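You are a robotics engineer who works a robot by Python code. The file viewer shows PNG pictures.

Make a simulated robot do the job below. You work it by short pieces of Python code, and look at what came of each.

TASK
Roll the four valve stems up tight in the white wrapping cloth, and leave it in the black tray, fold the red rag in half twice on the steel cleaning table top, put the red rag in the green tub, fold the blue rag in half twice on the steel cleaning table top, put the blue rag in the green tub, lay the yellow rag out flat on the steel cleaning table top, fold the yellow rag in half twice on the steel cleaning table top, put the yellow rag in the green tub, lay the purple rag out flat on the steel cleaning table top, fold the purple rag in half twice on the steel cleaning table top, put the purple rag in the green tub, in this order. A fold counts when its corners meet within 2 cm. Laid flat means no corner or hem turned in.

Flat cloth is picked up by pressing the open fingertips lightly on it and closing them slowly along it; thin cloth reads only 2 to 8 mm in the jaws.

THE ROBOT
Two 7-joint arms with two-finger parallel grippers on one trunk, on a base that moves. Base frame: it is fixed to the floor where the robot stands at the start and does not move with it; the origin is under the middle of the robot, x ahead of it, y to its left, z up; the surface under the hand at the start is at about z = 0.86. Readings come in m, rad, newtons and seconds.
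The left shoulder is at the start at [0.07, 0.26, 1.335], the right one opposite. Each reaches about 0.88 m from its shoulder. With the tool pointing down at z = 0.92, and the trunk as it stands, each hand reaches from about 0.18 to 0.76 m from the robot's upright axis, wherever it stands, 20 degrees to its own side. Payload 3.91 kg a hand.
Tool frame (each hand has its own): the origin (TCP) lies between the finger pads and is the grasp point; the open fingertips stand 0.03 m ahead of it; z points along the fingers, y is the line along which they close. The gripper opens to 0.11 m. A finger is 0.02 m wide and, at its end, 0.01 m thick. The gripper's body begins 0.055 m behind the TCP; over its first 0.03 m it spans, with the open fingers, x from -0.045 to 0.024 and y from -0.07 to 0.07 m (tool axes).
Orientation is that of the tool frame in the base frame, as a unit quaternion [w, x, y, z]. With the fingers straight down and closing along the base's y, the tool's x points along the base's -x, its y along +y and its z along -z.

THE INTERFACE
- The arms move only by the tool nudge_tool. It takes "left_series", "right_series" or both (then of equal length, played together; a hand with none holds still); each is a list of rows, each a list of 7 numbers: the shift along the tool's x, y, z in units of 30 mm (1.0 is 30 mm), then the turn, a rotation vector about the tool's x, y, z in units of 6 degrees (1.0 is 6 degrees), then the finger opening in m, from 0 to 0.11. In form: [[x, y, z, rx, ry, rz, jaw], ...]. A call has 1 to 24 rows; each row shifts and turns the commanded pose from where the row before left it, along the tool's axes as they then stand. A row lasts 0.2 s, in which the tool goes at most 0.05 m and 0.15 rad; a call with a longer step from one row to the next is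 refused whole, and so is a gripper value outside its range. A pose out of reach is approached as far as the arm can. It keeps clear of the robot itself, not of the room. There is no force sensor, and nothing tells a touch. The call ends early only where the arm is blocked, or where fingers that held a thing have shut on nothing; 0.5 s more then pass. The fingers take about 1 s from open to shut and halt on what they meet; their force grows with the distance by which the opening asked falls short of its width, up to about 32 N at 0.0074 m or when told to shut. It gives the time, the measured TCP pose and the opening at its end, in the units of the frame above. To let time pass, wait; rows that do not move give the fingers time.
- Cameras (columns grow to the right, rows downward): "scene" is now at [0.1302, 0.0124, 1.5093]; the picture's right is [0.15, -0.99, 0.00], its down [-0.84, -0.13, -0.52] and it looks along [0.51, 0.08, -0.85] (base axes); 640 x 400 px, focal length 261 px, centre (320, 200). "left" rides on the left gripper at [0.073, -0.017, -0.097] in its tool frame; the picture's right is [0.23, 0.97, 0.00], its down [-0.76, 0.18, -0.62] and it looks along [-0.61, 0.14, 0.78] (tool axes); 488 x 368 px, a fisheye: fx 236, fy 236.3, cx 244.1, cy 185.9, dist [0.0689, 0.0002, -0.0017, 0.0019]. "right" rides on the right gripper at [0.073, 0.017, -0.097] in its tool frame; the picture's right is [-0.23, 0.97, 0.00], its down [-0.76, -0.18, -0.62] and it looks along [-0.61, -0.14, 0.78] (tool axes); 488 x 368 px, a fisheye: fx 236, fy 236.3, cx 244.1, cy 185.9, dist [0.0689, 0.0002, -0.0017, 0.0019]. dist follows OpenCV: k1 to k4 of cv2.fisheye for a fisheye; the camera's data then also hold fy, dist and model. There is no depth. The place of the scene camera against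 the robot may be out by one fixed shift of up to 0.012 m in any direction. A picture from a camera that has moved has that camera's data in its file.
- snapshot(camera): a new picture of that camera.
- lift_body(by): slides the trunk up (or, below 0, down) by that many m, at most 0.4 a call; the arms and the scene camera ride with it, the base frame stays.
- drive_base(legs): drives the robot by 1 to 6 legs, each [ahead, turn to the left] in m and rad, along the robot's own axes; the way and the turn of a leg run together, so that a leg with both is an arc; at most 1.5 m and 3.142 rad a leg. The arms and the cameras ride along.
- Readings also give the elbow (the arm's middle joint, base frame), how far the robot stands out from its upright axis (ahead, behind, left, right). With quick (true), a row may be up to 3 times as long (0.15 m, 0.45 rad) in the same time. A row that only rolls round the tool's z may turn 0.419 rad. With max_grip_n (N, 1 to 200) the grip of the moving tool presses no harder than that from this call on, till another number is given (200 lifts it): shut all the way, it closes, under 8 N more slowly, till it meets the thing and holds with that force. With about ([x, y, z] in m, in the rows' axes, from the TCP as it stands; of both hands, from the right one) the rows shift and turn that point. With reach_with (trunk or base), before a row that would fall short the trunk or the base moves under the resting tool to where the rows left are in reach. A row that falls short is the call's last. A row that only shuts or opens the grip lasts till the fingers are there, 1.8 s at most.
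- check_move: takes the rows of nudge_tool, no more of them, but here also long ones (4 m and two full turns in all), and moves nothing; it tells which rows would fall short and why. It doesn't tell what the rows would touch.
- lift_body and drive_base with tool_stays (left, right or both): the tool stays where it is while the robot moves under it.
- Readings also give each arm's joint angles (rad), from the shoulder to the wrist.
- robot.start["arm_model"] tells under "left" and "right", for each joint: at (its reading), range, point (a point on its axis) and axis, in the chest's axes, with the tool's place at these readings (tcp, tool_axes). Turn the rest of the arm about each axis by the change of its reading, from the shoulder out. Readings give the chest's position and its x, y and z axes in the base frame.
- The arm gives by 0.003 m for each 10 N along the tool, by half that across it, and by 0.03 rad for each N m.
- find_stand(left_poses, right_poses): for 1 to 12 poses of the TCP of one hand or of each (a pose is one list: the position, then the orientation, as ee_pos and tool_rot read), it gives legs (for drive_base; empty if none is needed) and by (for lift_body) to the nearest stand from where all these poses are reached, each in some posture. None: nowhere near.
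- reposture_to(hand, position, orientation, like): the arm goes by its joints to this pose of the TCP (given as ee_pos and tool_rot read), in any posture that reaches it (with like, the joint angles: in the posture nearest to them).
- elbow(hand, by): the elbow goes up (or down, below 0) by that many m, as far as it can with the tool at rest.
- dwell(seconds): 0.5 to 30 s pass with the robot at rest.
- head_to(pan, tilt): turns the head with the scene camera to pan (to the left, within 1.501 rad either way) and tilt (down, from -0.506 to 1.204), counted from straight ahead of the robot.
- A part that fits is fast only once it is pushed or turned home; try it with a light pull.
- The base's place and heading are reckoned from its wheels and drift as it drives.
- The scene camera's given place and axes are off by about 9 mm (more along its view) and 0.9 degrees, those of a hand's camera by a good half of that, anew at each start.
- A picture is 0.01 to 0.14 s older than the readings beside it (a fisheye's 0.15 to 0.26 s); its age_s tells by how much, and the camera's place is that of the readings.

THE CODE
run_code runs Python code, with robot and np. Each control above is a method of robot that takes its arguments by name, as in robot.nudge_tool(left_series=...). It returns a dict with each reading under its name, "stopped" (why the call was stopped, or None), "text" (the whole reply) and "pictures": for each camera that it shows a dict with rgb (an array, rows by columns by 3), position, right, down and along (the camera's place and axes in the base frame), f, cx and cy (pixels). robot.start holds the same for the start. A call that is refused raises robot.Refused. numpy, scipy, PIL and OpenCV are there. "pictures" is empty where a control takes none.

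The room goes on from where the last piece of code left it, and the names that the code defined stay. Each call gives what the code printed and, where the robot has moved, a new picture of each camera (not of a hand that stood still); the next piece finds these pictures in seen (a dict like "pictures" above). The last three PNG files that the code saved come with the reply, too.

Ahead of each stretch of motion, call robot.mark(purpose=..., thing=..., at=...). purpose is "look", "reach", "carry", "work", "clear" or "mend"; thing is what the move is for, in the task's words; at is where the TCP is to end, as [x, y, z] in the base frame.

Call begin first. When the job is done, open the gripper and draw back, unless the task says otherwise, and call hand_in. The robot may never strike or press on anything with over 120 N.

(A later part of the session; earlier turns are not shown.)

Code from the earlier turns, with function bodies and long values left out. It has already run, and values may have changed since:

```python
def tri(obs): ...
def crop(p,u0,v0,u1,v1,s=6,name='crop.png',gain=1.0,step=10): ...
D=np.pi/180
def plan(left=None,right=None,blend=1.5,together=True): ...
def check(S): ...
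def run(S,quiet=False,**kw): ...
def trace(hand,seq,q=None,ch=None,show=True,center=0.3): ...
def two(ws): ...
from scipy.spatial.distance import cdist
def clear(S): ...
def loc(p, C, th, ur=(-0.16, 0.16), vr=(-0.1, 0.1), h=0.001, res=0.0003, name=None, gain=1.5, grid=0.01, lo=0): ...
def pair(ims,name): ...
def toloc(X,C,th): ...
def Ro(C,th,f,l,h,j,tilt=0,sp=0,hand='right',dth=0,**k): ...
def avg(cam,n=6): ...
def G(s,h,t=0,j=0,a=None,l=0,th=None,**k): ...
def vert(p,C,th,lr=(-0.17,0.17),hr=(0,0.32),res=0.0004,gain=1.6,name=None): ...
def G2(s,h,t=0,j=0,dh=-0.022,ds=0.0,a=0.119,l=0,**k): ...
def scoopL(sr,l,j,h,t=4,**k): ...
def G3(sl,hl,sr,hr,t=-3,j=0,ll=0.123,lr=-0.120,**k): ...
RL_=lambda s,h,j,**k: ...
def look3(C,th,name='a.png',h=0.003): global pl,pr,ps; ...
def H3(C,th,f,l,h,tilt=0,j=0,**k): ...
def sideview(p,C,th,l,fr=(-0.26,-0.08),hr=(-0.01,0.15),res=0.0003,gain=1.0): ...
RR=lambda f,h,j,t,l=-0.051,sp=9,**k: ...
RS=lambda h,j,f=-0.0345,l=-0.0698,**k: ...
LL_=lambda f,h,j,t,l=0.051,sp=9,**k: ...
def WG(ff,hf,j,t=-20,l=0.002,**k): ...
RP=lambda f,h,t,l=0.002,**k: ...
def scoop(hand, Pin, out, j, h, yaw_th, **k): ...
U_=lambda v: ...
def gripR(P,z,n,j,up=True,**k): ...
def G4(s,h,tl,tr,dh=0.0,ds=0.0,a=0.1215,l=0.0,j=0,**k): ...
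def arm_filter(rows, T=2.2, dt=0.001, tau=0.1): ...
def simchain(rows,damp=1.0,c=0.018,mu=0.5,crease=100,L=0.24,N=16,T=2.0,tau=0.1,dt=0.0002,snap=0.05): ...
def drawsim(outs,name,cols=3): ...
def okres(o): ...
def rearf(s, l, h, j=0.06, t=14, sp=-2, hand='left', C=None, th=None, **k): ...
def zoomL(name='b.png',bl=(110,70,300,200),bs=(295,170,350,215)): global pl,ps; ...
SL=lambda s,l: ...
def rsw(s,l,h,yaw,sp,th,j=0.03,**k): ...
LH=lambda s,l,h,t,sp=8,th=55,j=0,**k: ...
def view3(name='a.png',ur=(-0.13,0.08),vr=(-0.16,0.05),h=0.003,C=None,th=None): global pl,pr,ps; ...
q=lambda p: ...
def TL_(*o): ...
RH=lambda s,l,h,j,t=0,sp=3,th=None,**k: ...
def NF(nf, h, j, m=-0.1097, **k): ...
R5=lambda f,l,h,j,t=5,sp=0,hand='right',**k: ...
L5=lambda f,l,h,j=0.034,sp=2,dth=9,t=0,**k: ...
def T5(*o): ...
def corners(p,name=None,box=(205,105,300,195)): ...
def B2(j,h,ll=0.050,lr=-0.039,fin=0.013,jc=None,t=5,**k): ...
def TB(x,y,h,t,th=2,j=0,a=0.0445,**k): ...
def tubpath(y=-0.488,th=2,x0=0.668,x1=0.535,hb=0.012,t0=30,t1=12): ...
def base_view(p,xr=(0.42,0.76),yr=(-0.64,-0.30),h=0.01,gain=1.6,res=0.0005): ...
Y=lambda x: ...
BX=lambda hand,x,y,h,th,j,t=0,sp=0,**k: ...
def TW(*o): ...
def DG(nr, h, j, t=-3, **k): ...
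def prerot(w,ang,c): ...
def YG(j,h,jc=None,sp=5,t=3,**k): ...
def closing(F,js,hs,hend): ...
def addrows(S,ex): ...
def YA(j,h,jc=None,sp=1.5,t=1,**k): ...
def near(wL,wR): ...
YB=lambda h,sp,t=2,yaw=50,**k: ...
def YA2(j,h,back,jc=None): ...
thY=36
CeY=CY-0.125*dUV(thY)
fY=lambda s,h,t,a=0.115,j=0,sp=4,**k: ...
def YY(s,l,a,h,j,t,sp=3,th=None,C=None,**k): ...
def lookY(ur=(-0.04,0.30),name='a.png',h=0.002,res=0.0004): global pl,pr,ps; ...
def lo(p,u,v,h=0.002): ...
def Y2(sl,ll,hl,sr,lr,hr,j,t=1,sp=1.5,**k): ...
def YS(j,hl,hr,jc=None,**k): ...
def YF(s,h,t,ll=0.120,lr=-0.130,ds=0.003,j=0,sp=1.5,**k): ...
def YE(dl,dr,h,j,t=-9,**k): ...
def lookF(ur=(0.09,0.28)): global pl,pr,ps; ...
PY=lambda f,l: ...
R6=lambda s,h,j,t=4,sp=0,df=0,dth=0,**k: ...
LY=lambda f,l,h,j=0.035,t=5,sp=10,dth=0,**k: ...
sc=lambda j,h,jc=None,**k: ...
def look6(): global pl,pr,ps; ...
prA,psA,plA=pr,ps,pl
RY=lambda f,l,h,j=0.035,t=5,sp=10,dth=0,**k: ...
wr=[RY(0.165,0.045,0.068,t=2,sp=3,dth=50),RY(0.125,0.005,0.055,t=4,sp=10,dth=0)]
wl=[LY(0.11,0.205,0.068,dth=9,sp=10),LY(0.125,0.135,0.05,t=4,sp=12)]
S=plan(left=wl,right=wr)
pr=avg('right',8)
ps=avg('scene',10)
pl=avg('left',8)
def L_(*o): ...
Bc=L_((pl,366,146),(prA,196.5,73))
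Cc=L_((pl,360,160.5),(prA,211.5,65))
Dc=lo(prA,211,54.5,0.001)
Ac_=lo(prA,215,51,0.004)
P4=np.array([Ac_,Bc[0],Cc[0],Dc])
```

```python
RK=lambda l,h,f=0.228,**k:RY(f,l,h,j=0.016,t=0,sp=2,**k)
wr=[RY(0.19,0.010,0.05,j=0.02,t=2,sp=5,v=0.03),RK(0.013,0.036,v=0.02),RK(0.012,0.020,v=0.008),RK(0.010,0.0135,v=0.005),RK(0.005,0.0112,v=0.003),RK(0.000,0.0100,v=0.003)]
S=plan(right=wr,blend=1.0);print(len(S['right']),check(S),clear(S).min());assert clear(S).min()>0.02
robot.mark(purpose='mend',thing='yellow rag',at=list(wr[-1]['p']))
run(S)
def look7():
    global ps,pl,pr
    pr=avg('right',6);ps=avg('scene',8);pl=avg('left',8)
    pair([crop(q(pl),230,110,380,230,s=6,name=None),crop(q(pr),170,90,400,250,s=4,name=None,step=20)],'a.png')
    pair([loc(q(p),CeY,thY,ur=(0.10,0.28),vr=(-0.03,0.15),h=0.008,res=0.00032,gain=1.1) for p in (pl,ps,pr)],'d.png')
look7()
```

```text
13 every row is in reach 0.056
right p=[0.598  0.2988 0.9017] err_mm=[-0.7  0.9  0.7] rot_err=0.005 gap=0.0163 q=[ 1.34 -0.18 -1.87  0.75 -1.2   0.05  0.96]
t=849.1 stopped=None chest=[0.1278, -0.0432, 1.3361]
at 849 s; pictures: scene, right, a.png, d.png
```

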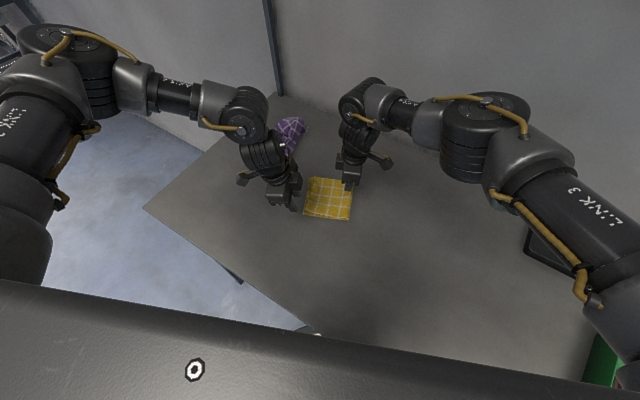

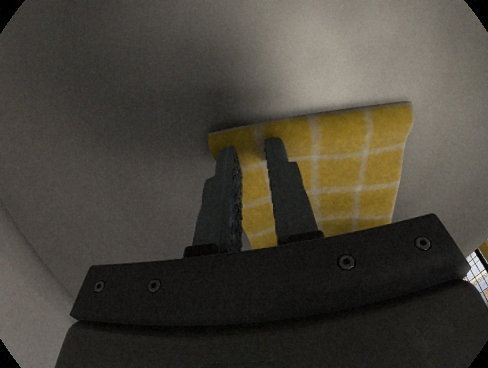

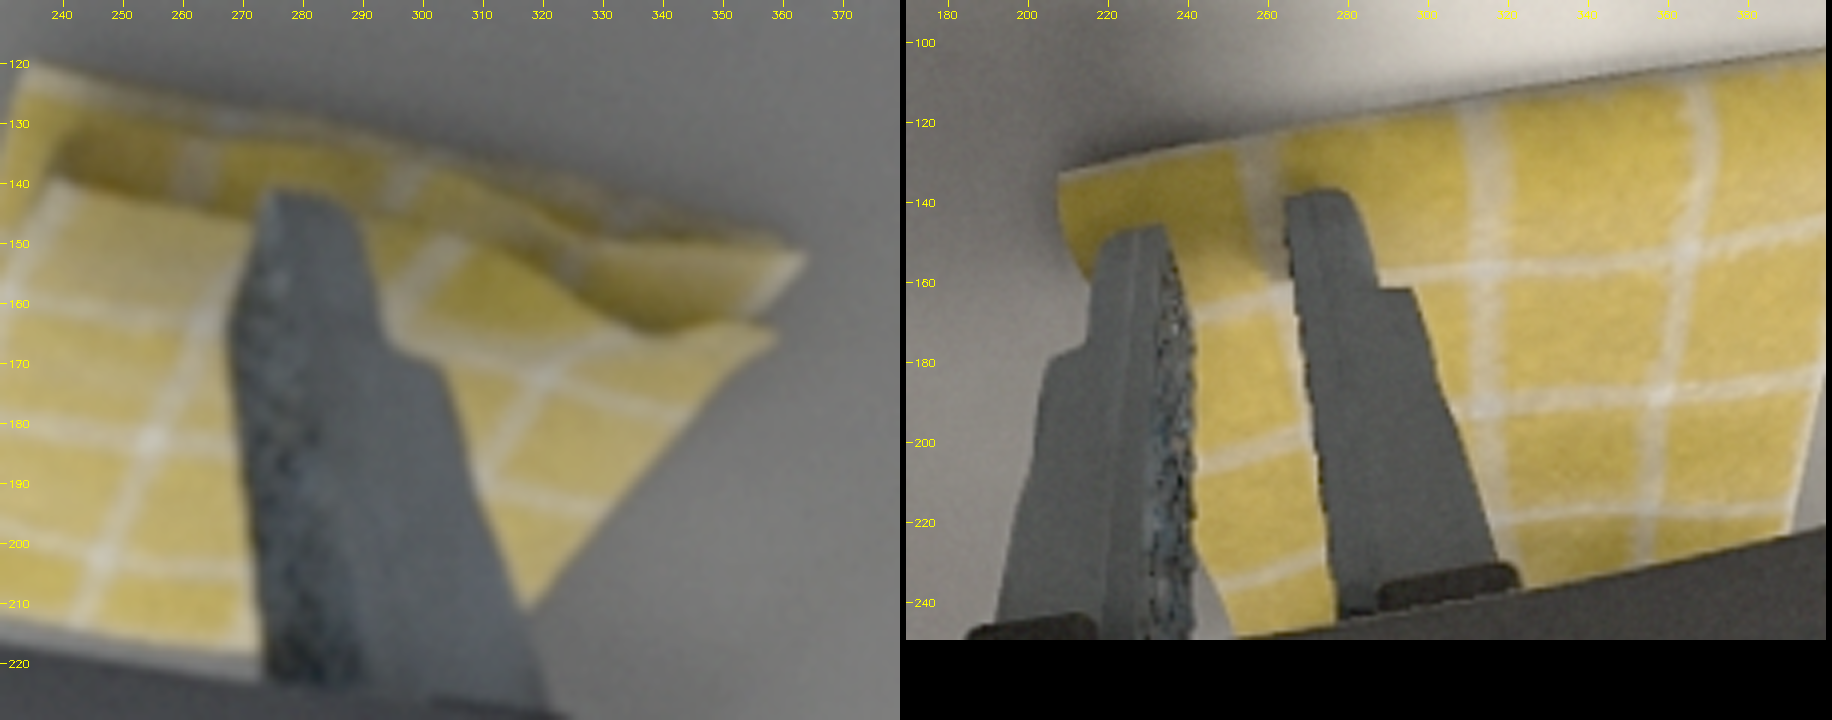

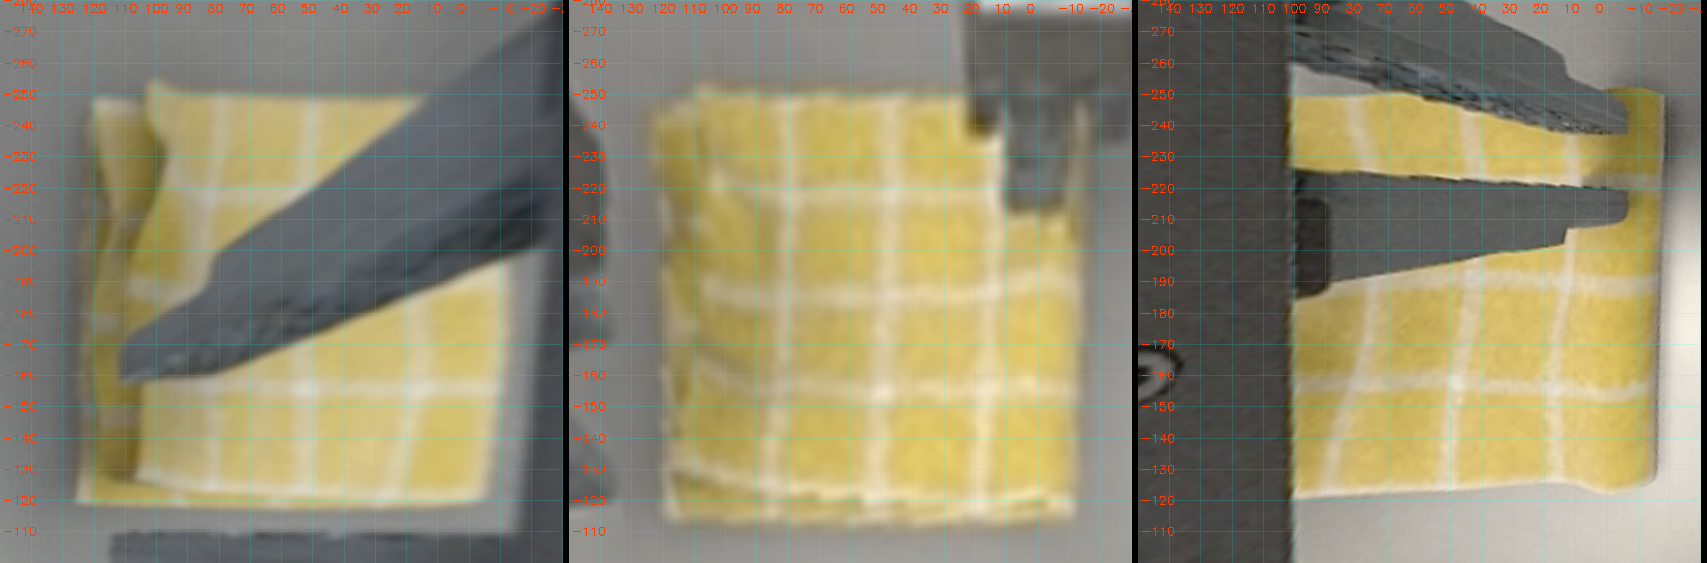

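```python
LA=lambda lin,j,h,f=0.231,t=0,sp=0,**k:LY(f,lin+j/2,h,j=j,t=t,sp=sp,dth=-90,**k)
wr=[RK(-0.001,0.0050,v=0.003),RK(-0.001,0.0050,n=1),RK(-0.001,0.014,v=0.008),RY(0.19,-0.02,0.05,j=0.03,t=2,sp=7,v=0.03),RY(0.112,-0.035,0.055,t=4,sp=12,v=0.03)]
wl=[LY(0.17,0.15,0.062,t=2,sp=7,dth=-35),LY(0.222,0.115,0.058,j=0.04,t=0,sp=2,dth=-78),LA(0.064,0.042,0.04)]
S=plan(left=wl,right=wr,together=False);print(len(S['right']),check(S),clear(S));print(trace('left',S['left'],show=False)[-1].round(2))
assert clear(S).min()>0.02 and 'every' in check(S)
robot.mark(purpose='mend',thing='yellow rag',at=list(wl[-1]['p']))
run(S)
plB=pl
pr=avg('right',6);ps=avg('scene',8);pl=avg('left',8)
crop(q(pl),150,50,340,210,s=6,name='a.png')
pair([loc(q(p),CeY,thY,ur=(0.10,0.28),vr=(-0.03,0.15),h=0.008,res=0.00032,gain=1.1) for p in (pl,ps,pr)],'d.png')
```

```text
13 every row is in reach [0.069 0.061 0.054 0.048 0.049 0.056 0.054 0.053 0.054 0.054 0.046 0.032 0.026]
[ 1.5   0.06 -2.04  1.15 -1.11  0.13 -0.43  0.06  0.  ]
left p=[0.5506 0.369  0.9311] err_mm=[ 0.1 -0.3  0.1] rot_err=0.006 gap=0.0405 q=[ 1.58  0.02 -2.21  1.19 -0.97  0.23 -0.32]
right p=[0.5255 0.1973 0.9465] err_mm=[-1.3  1.3  1.2] rot_err=0.008 gap=0.0343 q=[ 1.34  0.24 -1.69  1.76 -1.22 -0.3   1.44]
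t=852.2 stopped=None chest=[0.1276, -0.0432, 1.3342]
at 852 s; pictures: scene, right, left, a.png, d.png
```

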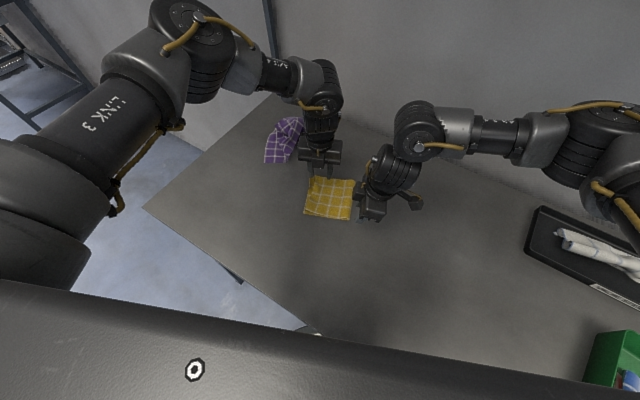

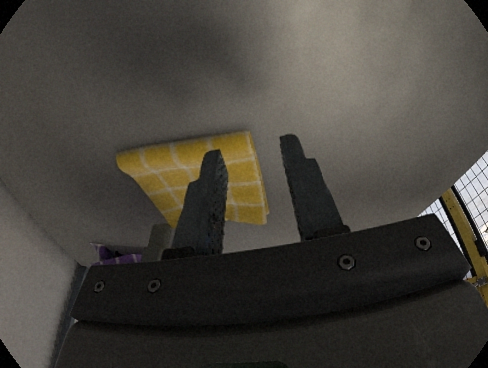

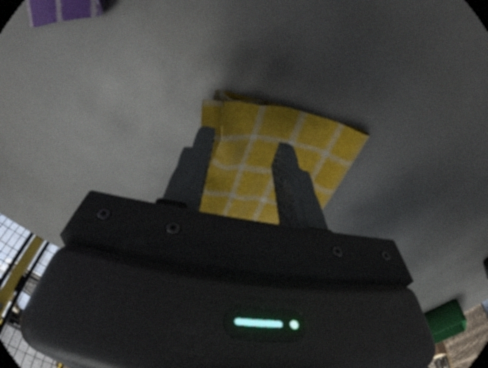

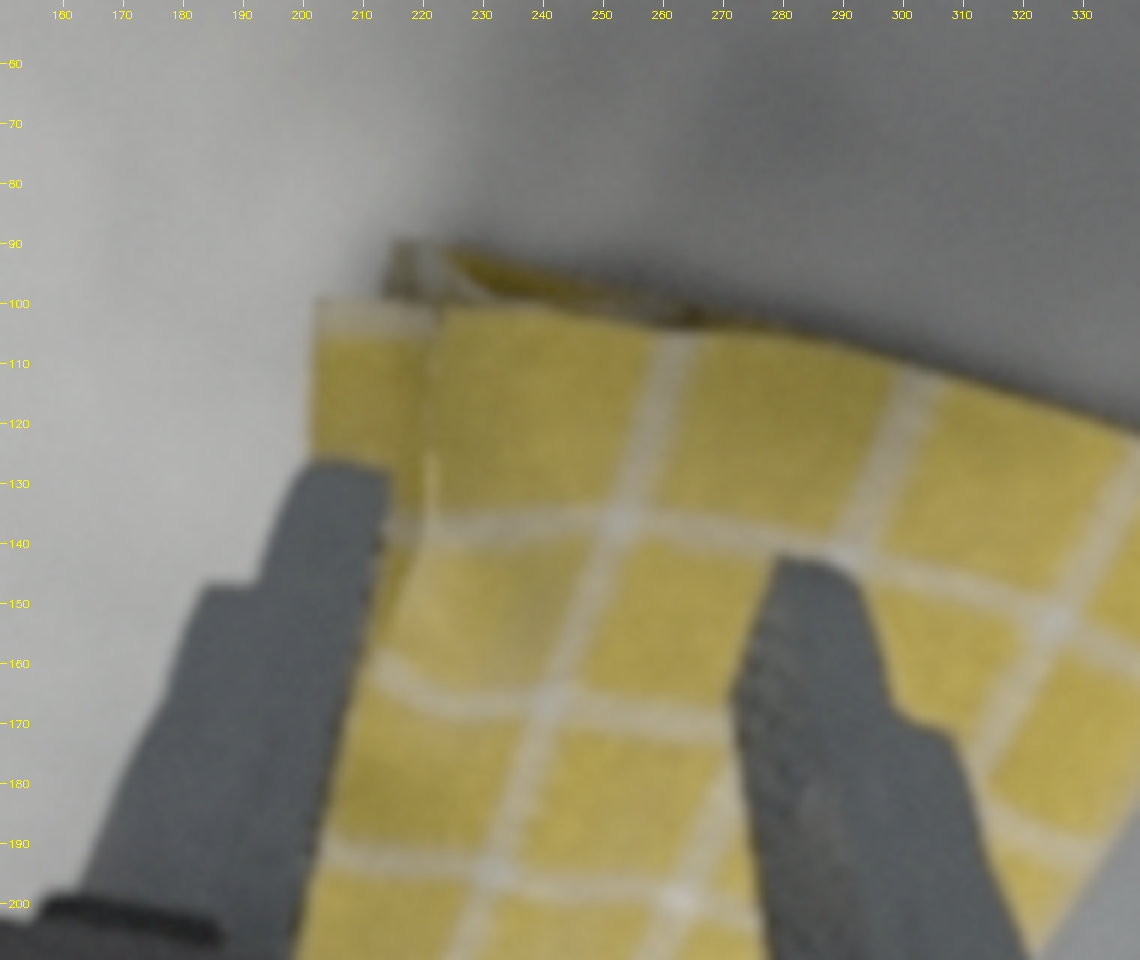

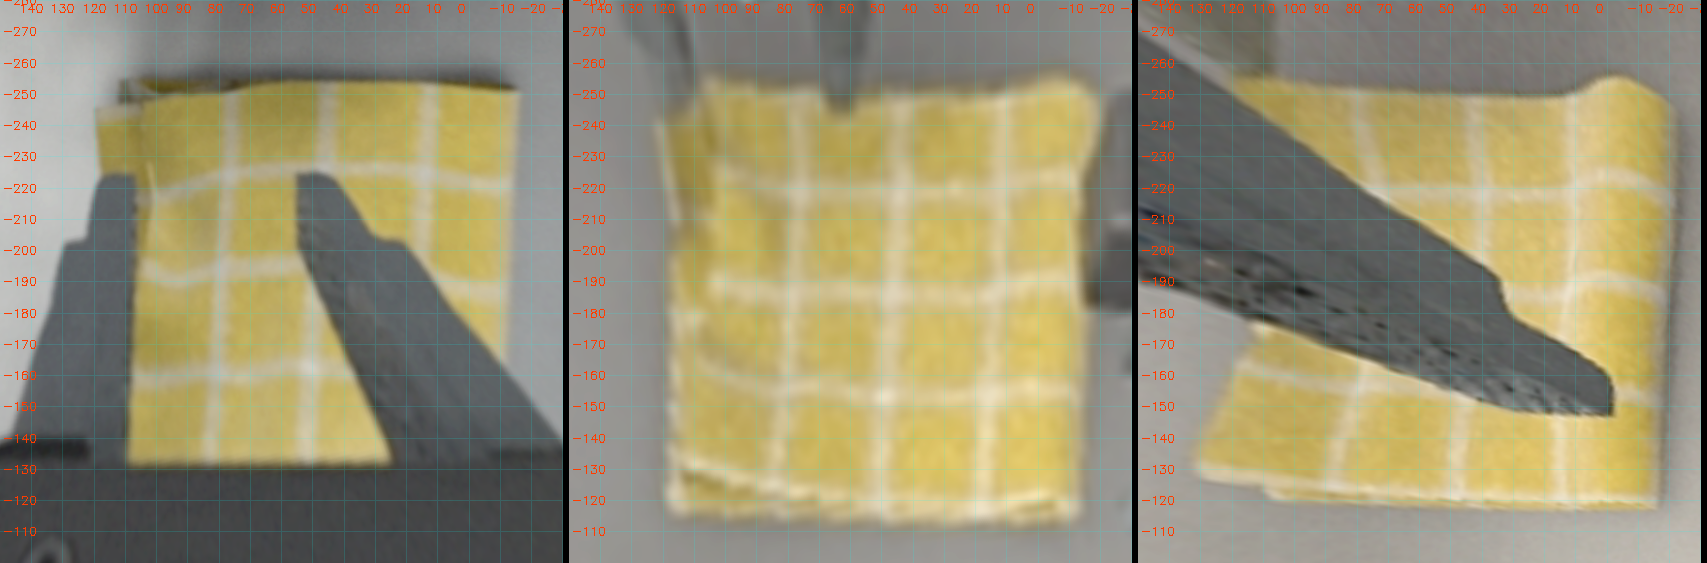

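```python
LA=lambda lin,j,h,f=0.234,t=0,sp=0,**k:LY(f,lin+j/2,h,j=j,t=t,sp=sp,dth=-90,**k)
wl=[LA(0.057,0.042,0.02,v=0.012),LA(0.057,0.042,0.0035,v=0.006)]
S=plan(left=wl,blend=1.0)
S['left']+=[(w['p'],w['R'],w['j']) for w in (LA(0.057,0.038,0.0032),LA(0.057,0.034,0.0032),LA(0.057,0.031,0.0032),LA(0.057,0.031,0.0033))]
print(check(S),clear(S).min());assert clear(S).min()>0.015
robot.mark(purpose='mend',thing='yellow rag',at=list(wl[-1]['p']))
run(S)
pl=avg('left',6);pr=avg('right',4)
pair([crop(q(pl),170,80,320,210,s=6,name=None),crop(q(pr),100,110,280,250,s=5,name=None)],'a.png')
```

```text
every row is in reach 0.025
left p=[0.5601 0.3614 0.8953] err_mm=[-0.2  0.5  1. ] rot_err=0.006 gap=0.0296 q=[ 1.47 -0.02 -2.17  1.03 -1.    0.2  -0.41]
t=854.3 stopped=None chest=[0.1274, -0.0435, 1.336]
at 854 s; pictures: scene, left, a.png
```

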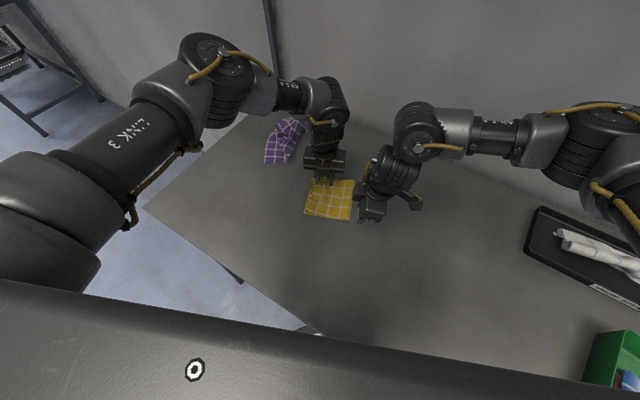

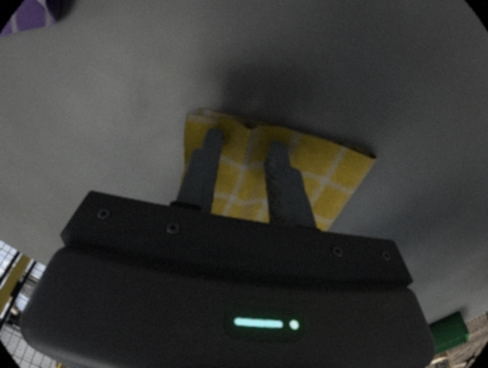

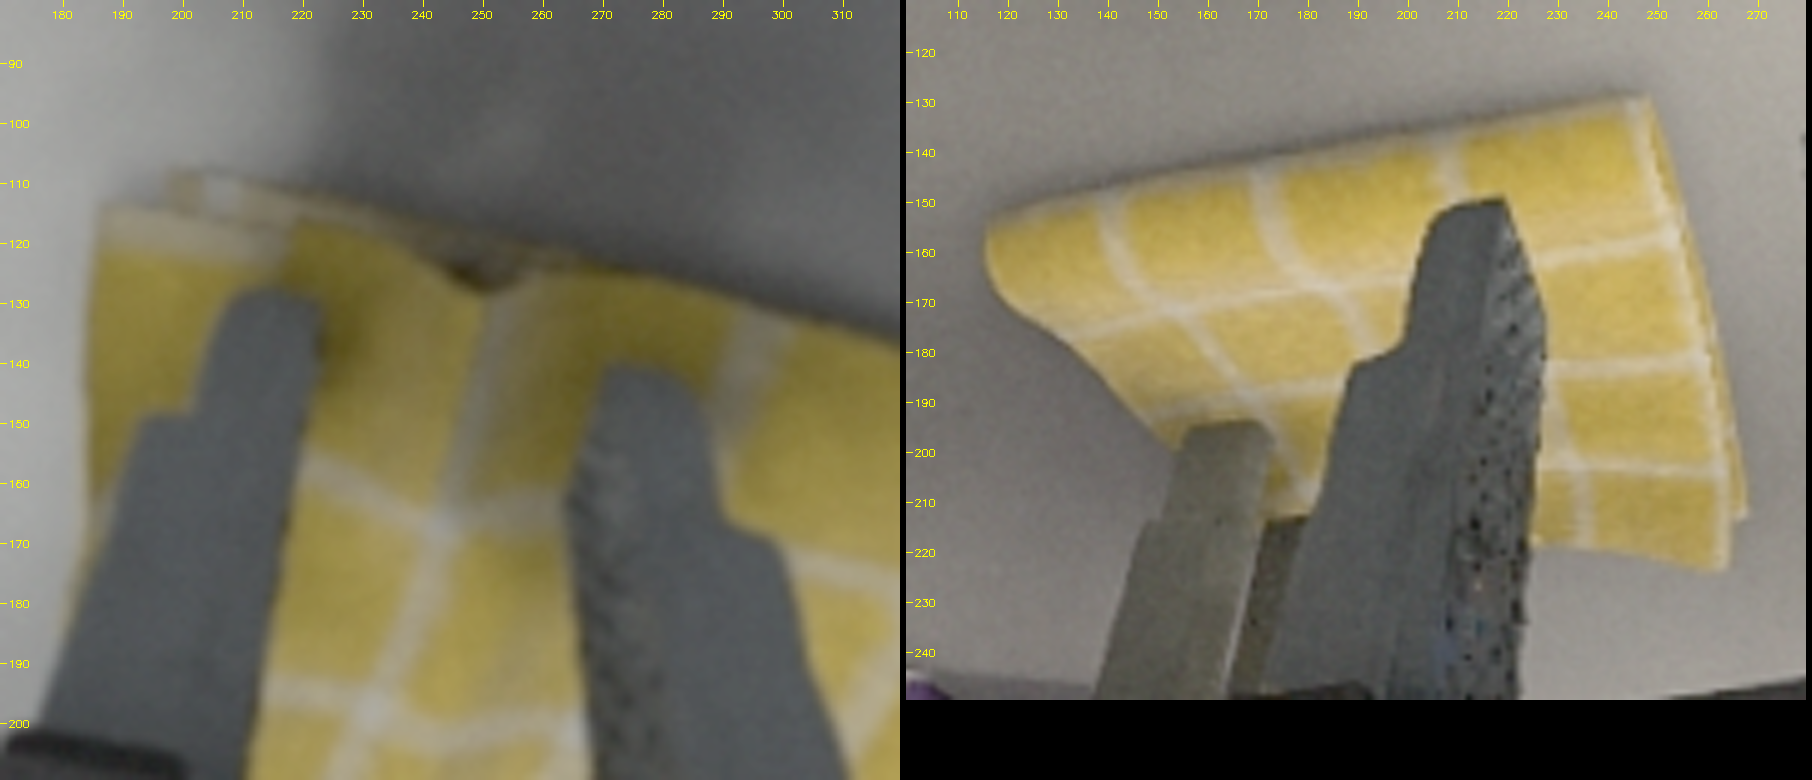

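```python
S={'left':[(w['p'],w['R'],w['j']) for w in (LA(0.057,0.035,0.0033),LA(0.0575,0.039,0.0033),LA(0.058,0.042,0.0034),LA(0.058,0.042,0.0036),LA(0.058,0.042,0.010),LA(0.058,0.042,0.022),LA(0.058,0.042,0.038))]}
run(S)
pl=avg('left',8);pr=avg('right',4);ps=avg('scene',10)
plC,psC=pl,ps
pair([crop(q(pl),185,70,285,160,s=9,name=None,step=5),crop(q(ps),298,168,328,198,s=26,name=None,step=2)],'a.png')
pair([loc(q(p),CeY,thY,ur=(0.10,0.28),vr=(-0.03,0.15),h=0.008,res=0.00032,gain=1.1) for p in (pl,ps,pr)],'d.png')
```

```text
left p=[0.5565 0.366  0.9299] err_mm=[ 0.  -0.2  0.9] rot_err=0.006 gap=0.0422 q=[ 1.53  0.02 -2.13  1.13 -1.04  0.2  -0.38]
t=856.2 stopped=None chest=[0.1279, -0.0435, 1.3359]
at 856 s; pictures: scene, left, a.png, d.png
```

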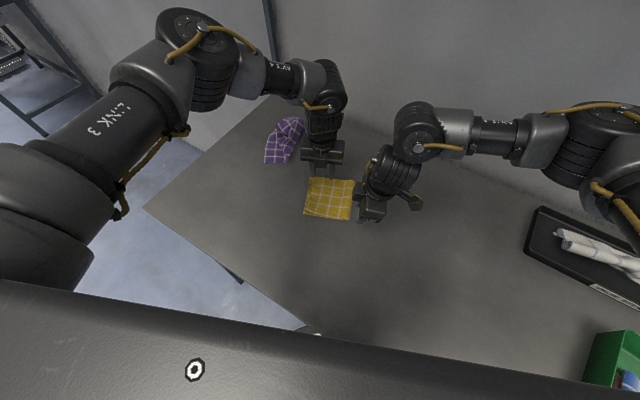

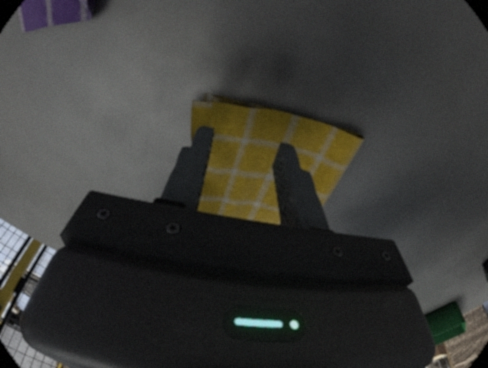

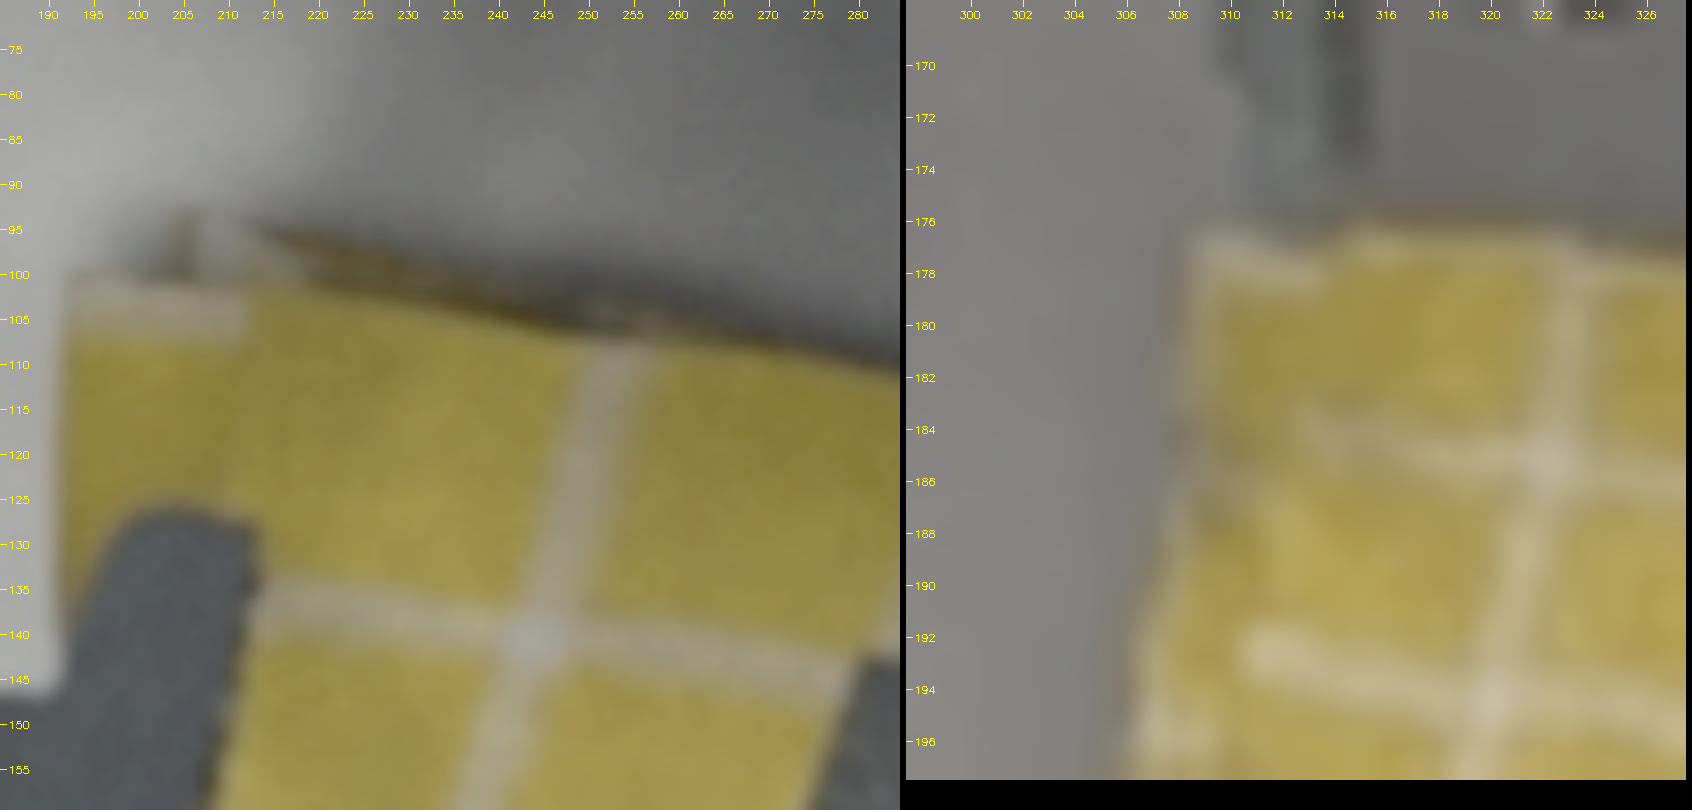

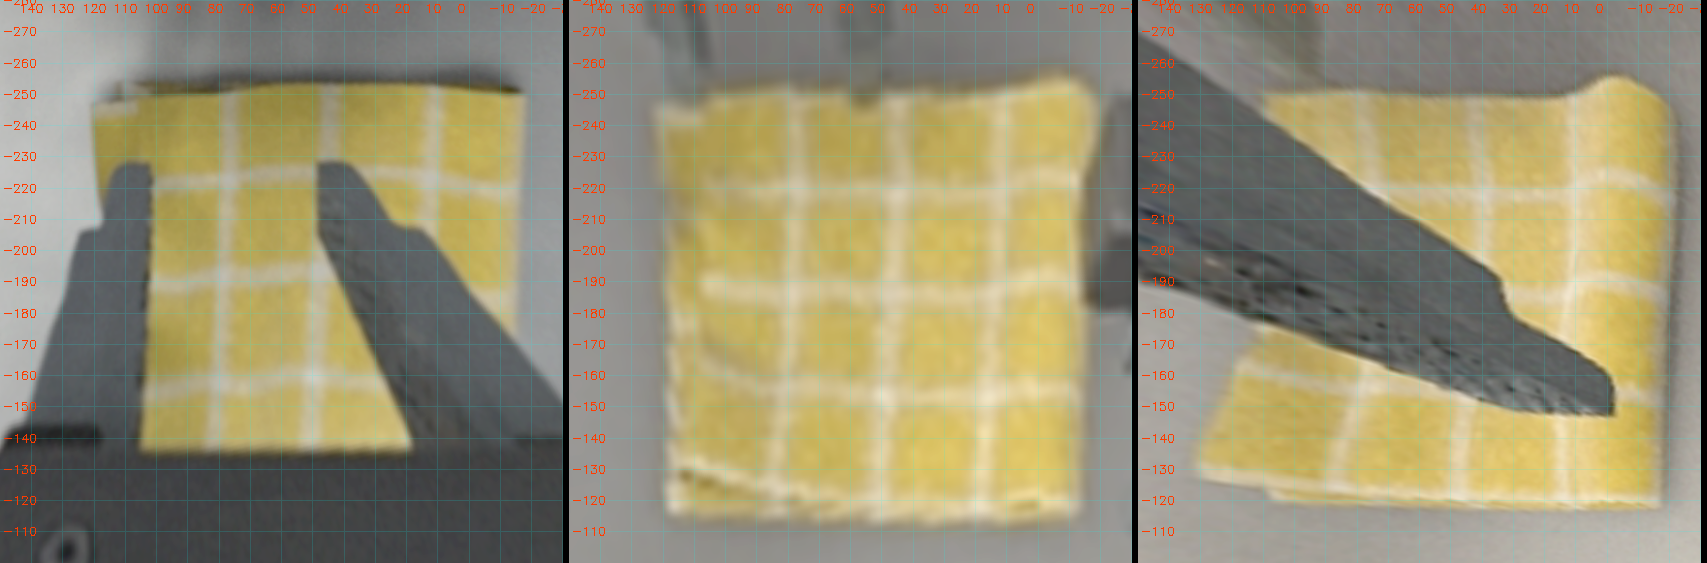

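```python
wl=[LY(0.185,0.118,0.052,j=0.038,t=2,sp=5,dth=-48),LY(0.124,0.105,0.036,t=5,sp=10)]
wr=[RY(0.115,-0.03,0.052,t=4,sp=12),RY(0.123,0.0075,0.034,t=5,sp=10)]
S=plan(left=wl,right=wr);print(len(S['right']),check(S),clear(S))
assert clear(S).min()>0.015 and 'every' in check(S)
robot.mark(purpose='reach',thing='yellow rag',at=list(wl[-1]['p']))
run(S)
pl=avg('left',8);pr=avg('right',4);ps=avg('scene',6)
pair([crop(q(pl),220,90,400,210,s=6,name=None),crop(q(pr),180,90,300,230,s=5,name=None)],'a.png')
pair([loc(q(p),CeY,thY,ur=(0.09,0.28),vr=(-0.03,0.15),h=0.006,res=0.00032,gain=1.1) for p in (pl,ps,pr)],'d.png')
```

```text
13 every row is in reach [0.023 0.027 0.033 0.038 0.044 0.05  0.049 0.045 0.042 0.039 0.038 0.038 0.038]
left p=[0.447  0.325  0.9272] err_mm=[-0.  -0.3  0.8] rot_err=0.005 gap=0.0360 q=[ 1.34  0.41 -1.76  1.81 -1.14 -0.32  1.33]
right p=[0.509  0.2391 0.9243] err_mm=[-0.7  1.7 -0.1] rot_err=0.006 gap=0.0343 q=[ 1.31  0.1  -1.72  1.57 -1.21 -0.33  1.4 ]
t=859.3 stopped=None chest=[0.128, -0.0435, 1.3351]
at 859 s; pictures: scene, right, left, a.png, d.png
```

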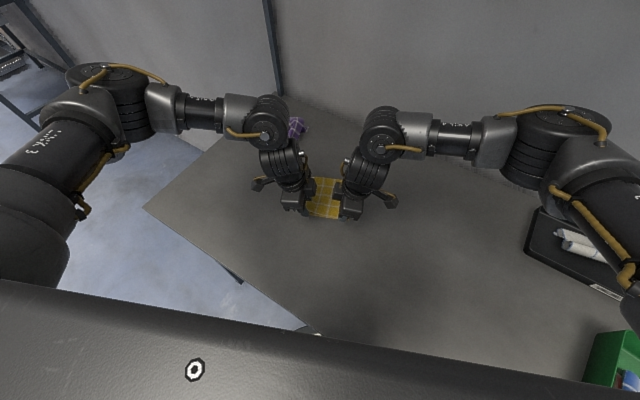

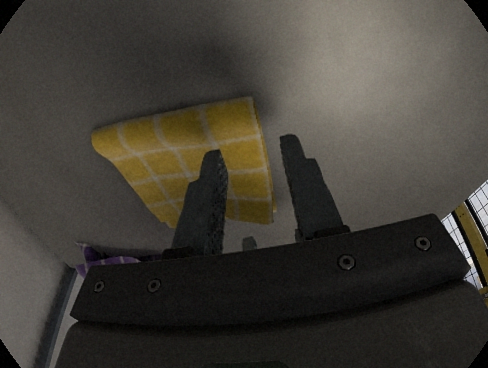

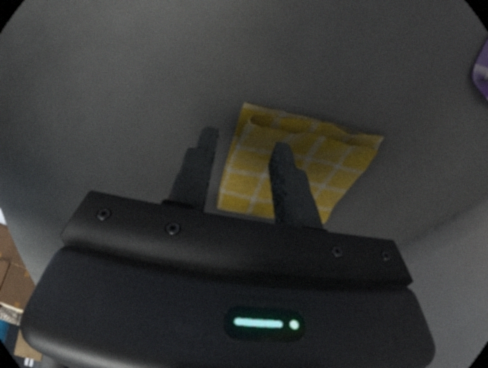

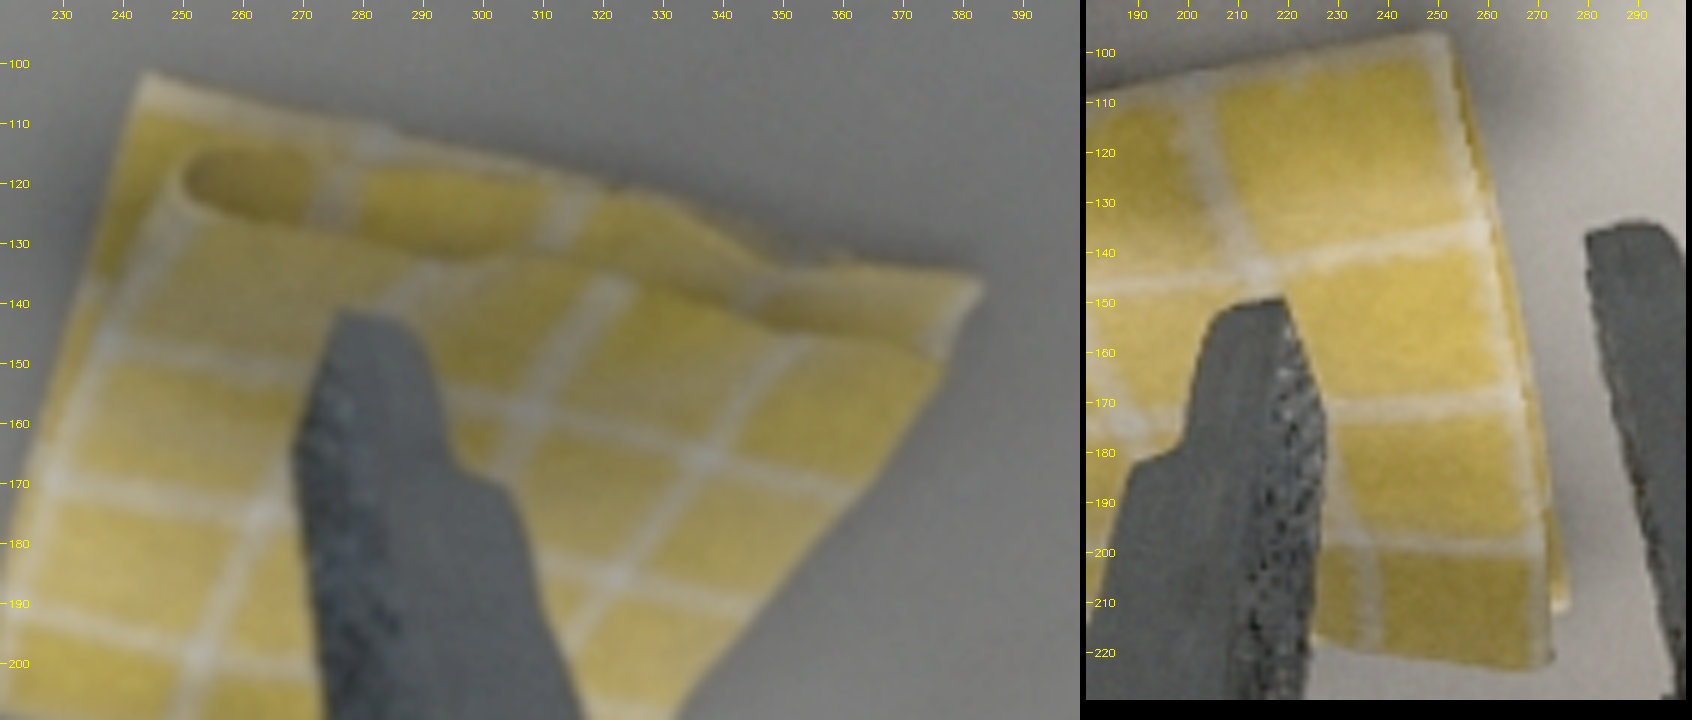

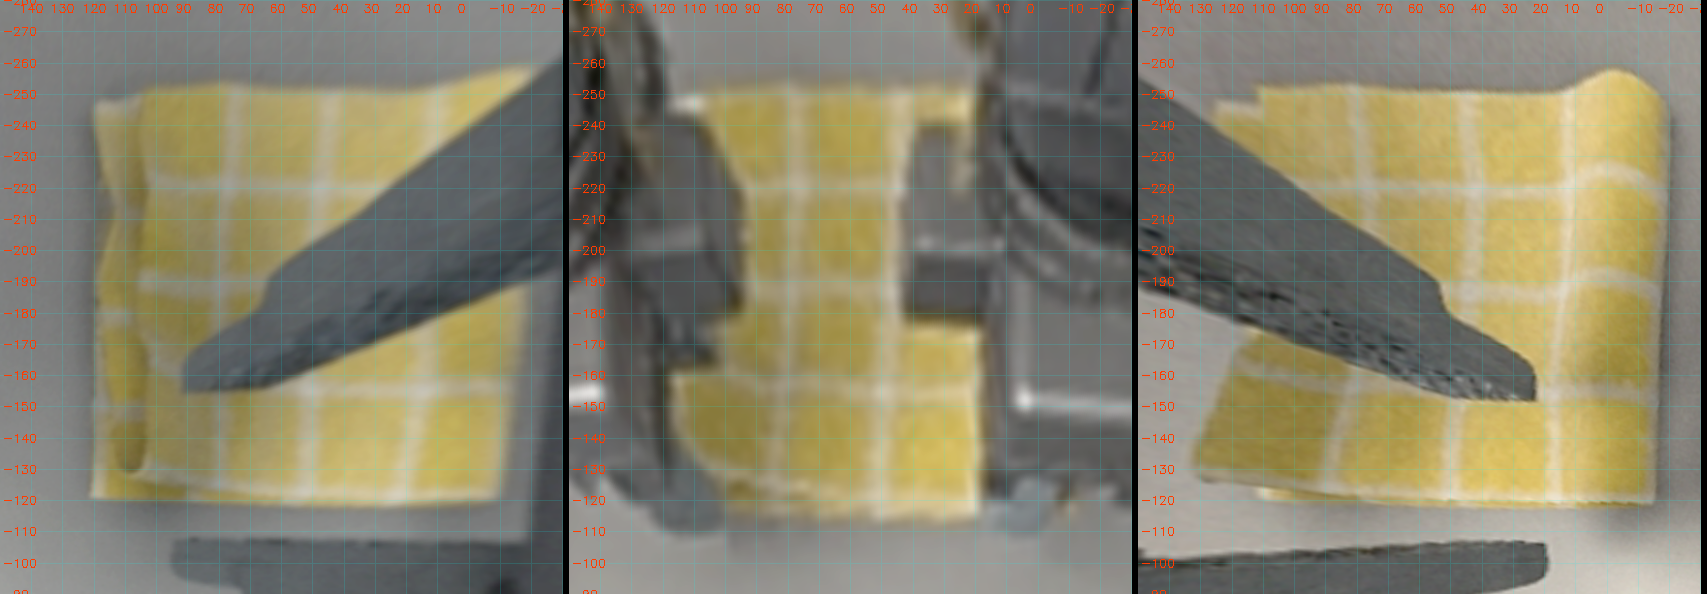

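```python
Bc=L_((pl,384,136.5),(plC,191.5,99.5));Cc=L_((pl,377,150.5),(plC,212.5,101))
Dc=lo(plC,203.5,93,0.001);Ac_=lo(plC,207.5,93,0.003)
print(Bc,Cc,Dc,Ac_)
P4=np.array([Ac_,Bc[0],Cc[0],Dc]);print(cdist(P4,P4).round(1))
print(lo(pl,243.5,101.5,0.003),lo(pl,249,120,0.014),lo(pr,252,96,0.008))
```

```text
(array([246.4, 121.2,   7. ]), [0.0006, 0.0006]) (array([248.7, 105.8,   8. ]), [0.0005, 0.0005]) [251.2 114.4   1. ] [252.5 111.3   3. ]
[[ 0.  12.3  8.3  3.9]
 [12.3  0.  15.6 10.3]
 [ 8.3 15.6  0.  11.4]
 [ 3.9 10.3 11.4  0. ]]
[121.3 119.7   3. ] [126.6 112.   14. ] [118.3 -15.7   8. ]
at 859 s; pictures: none, as the robot has not moved
```

```python
def BY(j,h,ll=0.095,lr=0.006,df=0.0,jc=None,t=5,**k):
    jj=j if jc is None else jc
    return (LY(0.143+df-j/2,ll,h+0.0006,jj,t=t,sp=10,**k),RY(0.1415+df-j/2,lr,h+0.0008,jj,t=t,sp=10,**k))
ws=[BY(0.035,0.020,v=0.012),BY(0.035,0.006,v=0.01),BY(0.035,0.0012,v=0.005)]
S=plan(**two(ws),blend=1.0)
addrows(S,[BY(0.030,0.0010),BY(0.025,0.0006),BY(0.020,0.0003),BY(0.015,0.0002),BY(0.010,0.0004),BY(0.005,0.0008,jc=0.0),BY(0.005,0.0011,jc=0.0),BY(0.005,0.0013,jc=0.0)])
print(clear(S).min(),check(S)[:60]);assert clear(S).min()>0.014
robot.mark(purpose='reach',thing='yellow rag',at=list(S['left'][-1][0]))
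run(S)
pl=avg('left',5);pr=avg('right',4)
pair([crop(q(pl),190,90,400,220,s=4.5,name=None,step=20),crop(q(pr),90,90,300,230,s=4.5,name=None,step=20)],'a.png')
```

```text
0.03 every row is in reach
left p=[0.4653 0.3256 0.8949] err_mm=[-1.  -1.3  2.6] rot_err=0.004 gap=0.0037 q=[ 1.29  0.37 -1.79  1.66 -1.06 -0.32  1.22]
right p=[0.5219 0.2469 0.8953] err_mm=[-1.6  1.3  2.8] rot_err=0.002 gap=0.0034 q=[ 1.26  0.09 -1.74  1.45 -1.13 -0.32  1.28]
t=862.0 stopped=None chest=[0.1268, -0.0443, 1.3366]
at 862 s; pictures: scene, right, left, a.png
```

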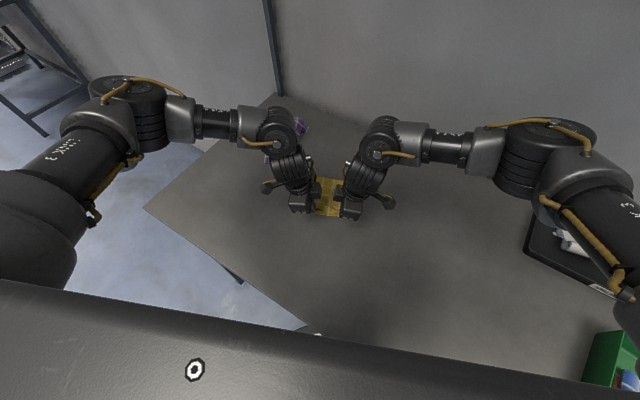

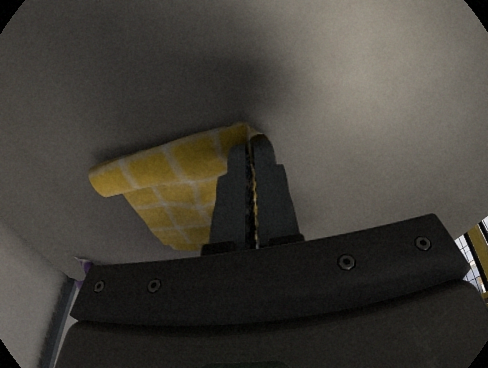

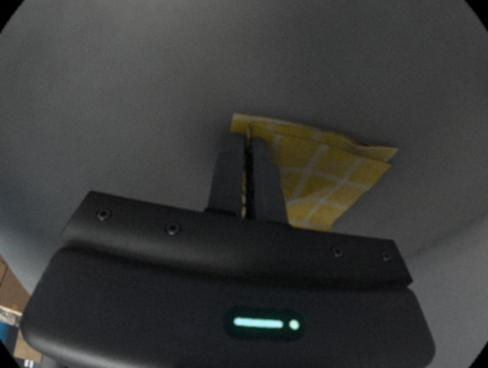

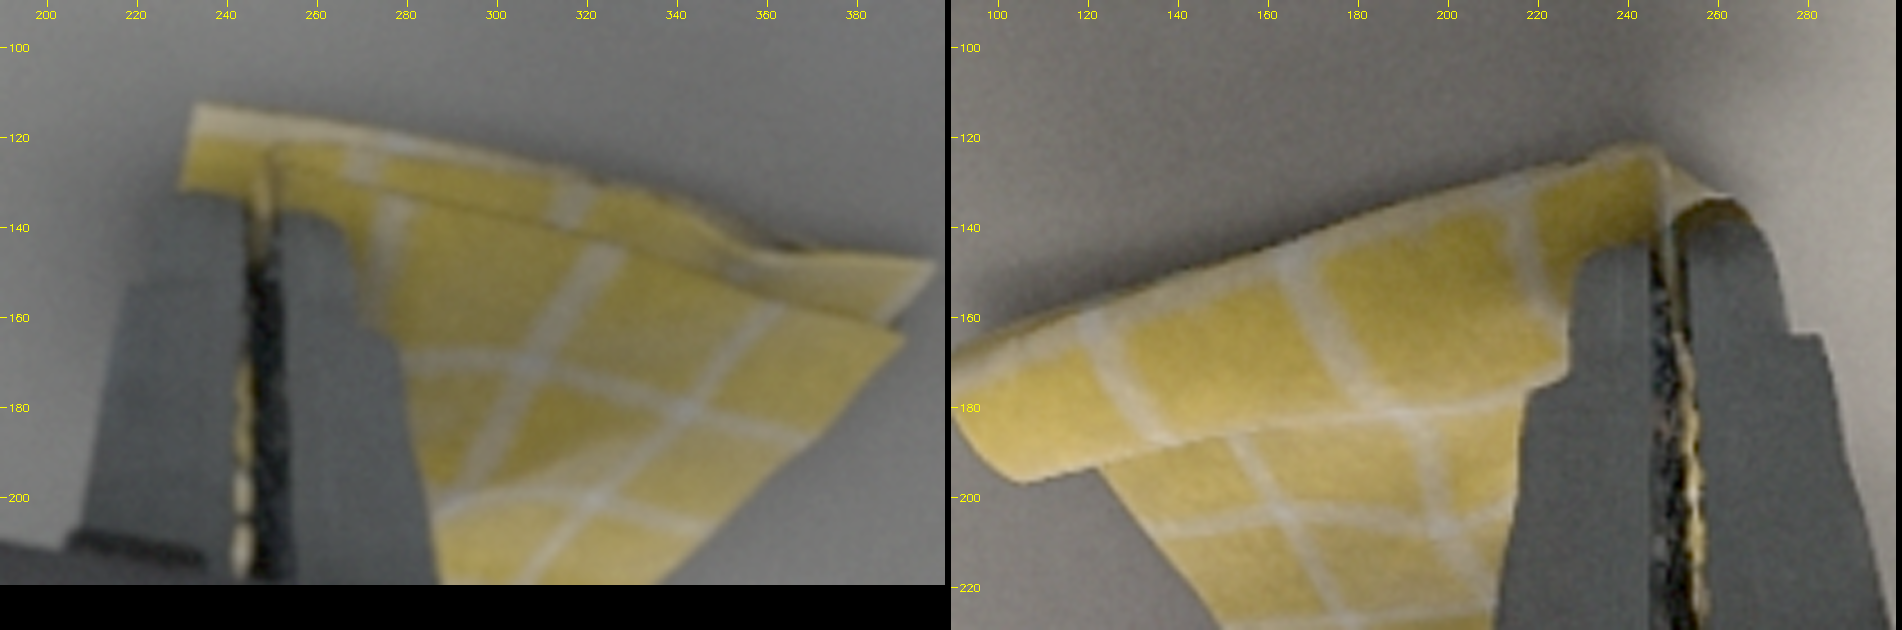

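```python
def BZ(j,t,low=-0.0012,sp=6,jc=None,df=0.0,ll=0.096,lr=0.005,**k):
    jj=j if jc is None else jc;h=low+(j/2+0.008)*np.sin(t*D)+0.01*np.sin(sp*D)
    return (LY(0.1435+df-j/2,ll,h+0.0003,jj,t=t,sp=sp,**k),RY(0.142+df-j/2,lr,h,jj,t=t,sp=sp,**k))
S={'left':[],'right':[]}
addrows(S,[BZ(0.012,5,0.003,sp=9),BZ(0.022,5.5,0.003,sp=8),BZ(0.031,6,0.002,sp=7),BZ(0.036,6,0.0005),BZ(0.036,6),BZ(0.031,6.6),BZ(0.026,7.5),BZ(0.021,8.8),BZ(0.016,10.5)])
print(clear(S),check(S)[:60]);assert clear(S).min()>0.012
robot.mark(purpose='mend',thing='yellow rag',at=list(S['left'][-1][0]))
run(S)
pl=avg('left',5);pr=avg('right',4)
pair([crop(q(pl),200,95,310,200,s=7,name=None),crop(q(pr),190,100,300,205,s=7,name=None)],'a.png')
```

```text
[0.029 0.026 0.022 0.019 0.019 0.019 0.019 0.019 0.019] every row is in reach
left p=[0.4603 0.3203 0.8949] err_mm=[-0.2 -1.1  1.5] rot_err=0.003 gap=0.0156 q=[ 1.3   0.33 -1.82  1.74 -1.13 -0.47  1.34]
right p=[0.5157 0.2434 0.894 ] err_mm=[-0.8  1.6  0.9] rot_err=0.008 gap=0.0160 q=[ 1.28  0.04 -1.8   1.52 -1.18 -0.45  1.41]
t=864.3 stopped=None chest=[0.1281, -0.0438, 1.3347]
at 864 s; pictures: scene, right, left, a.png
```

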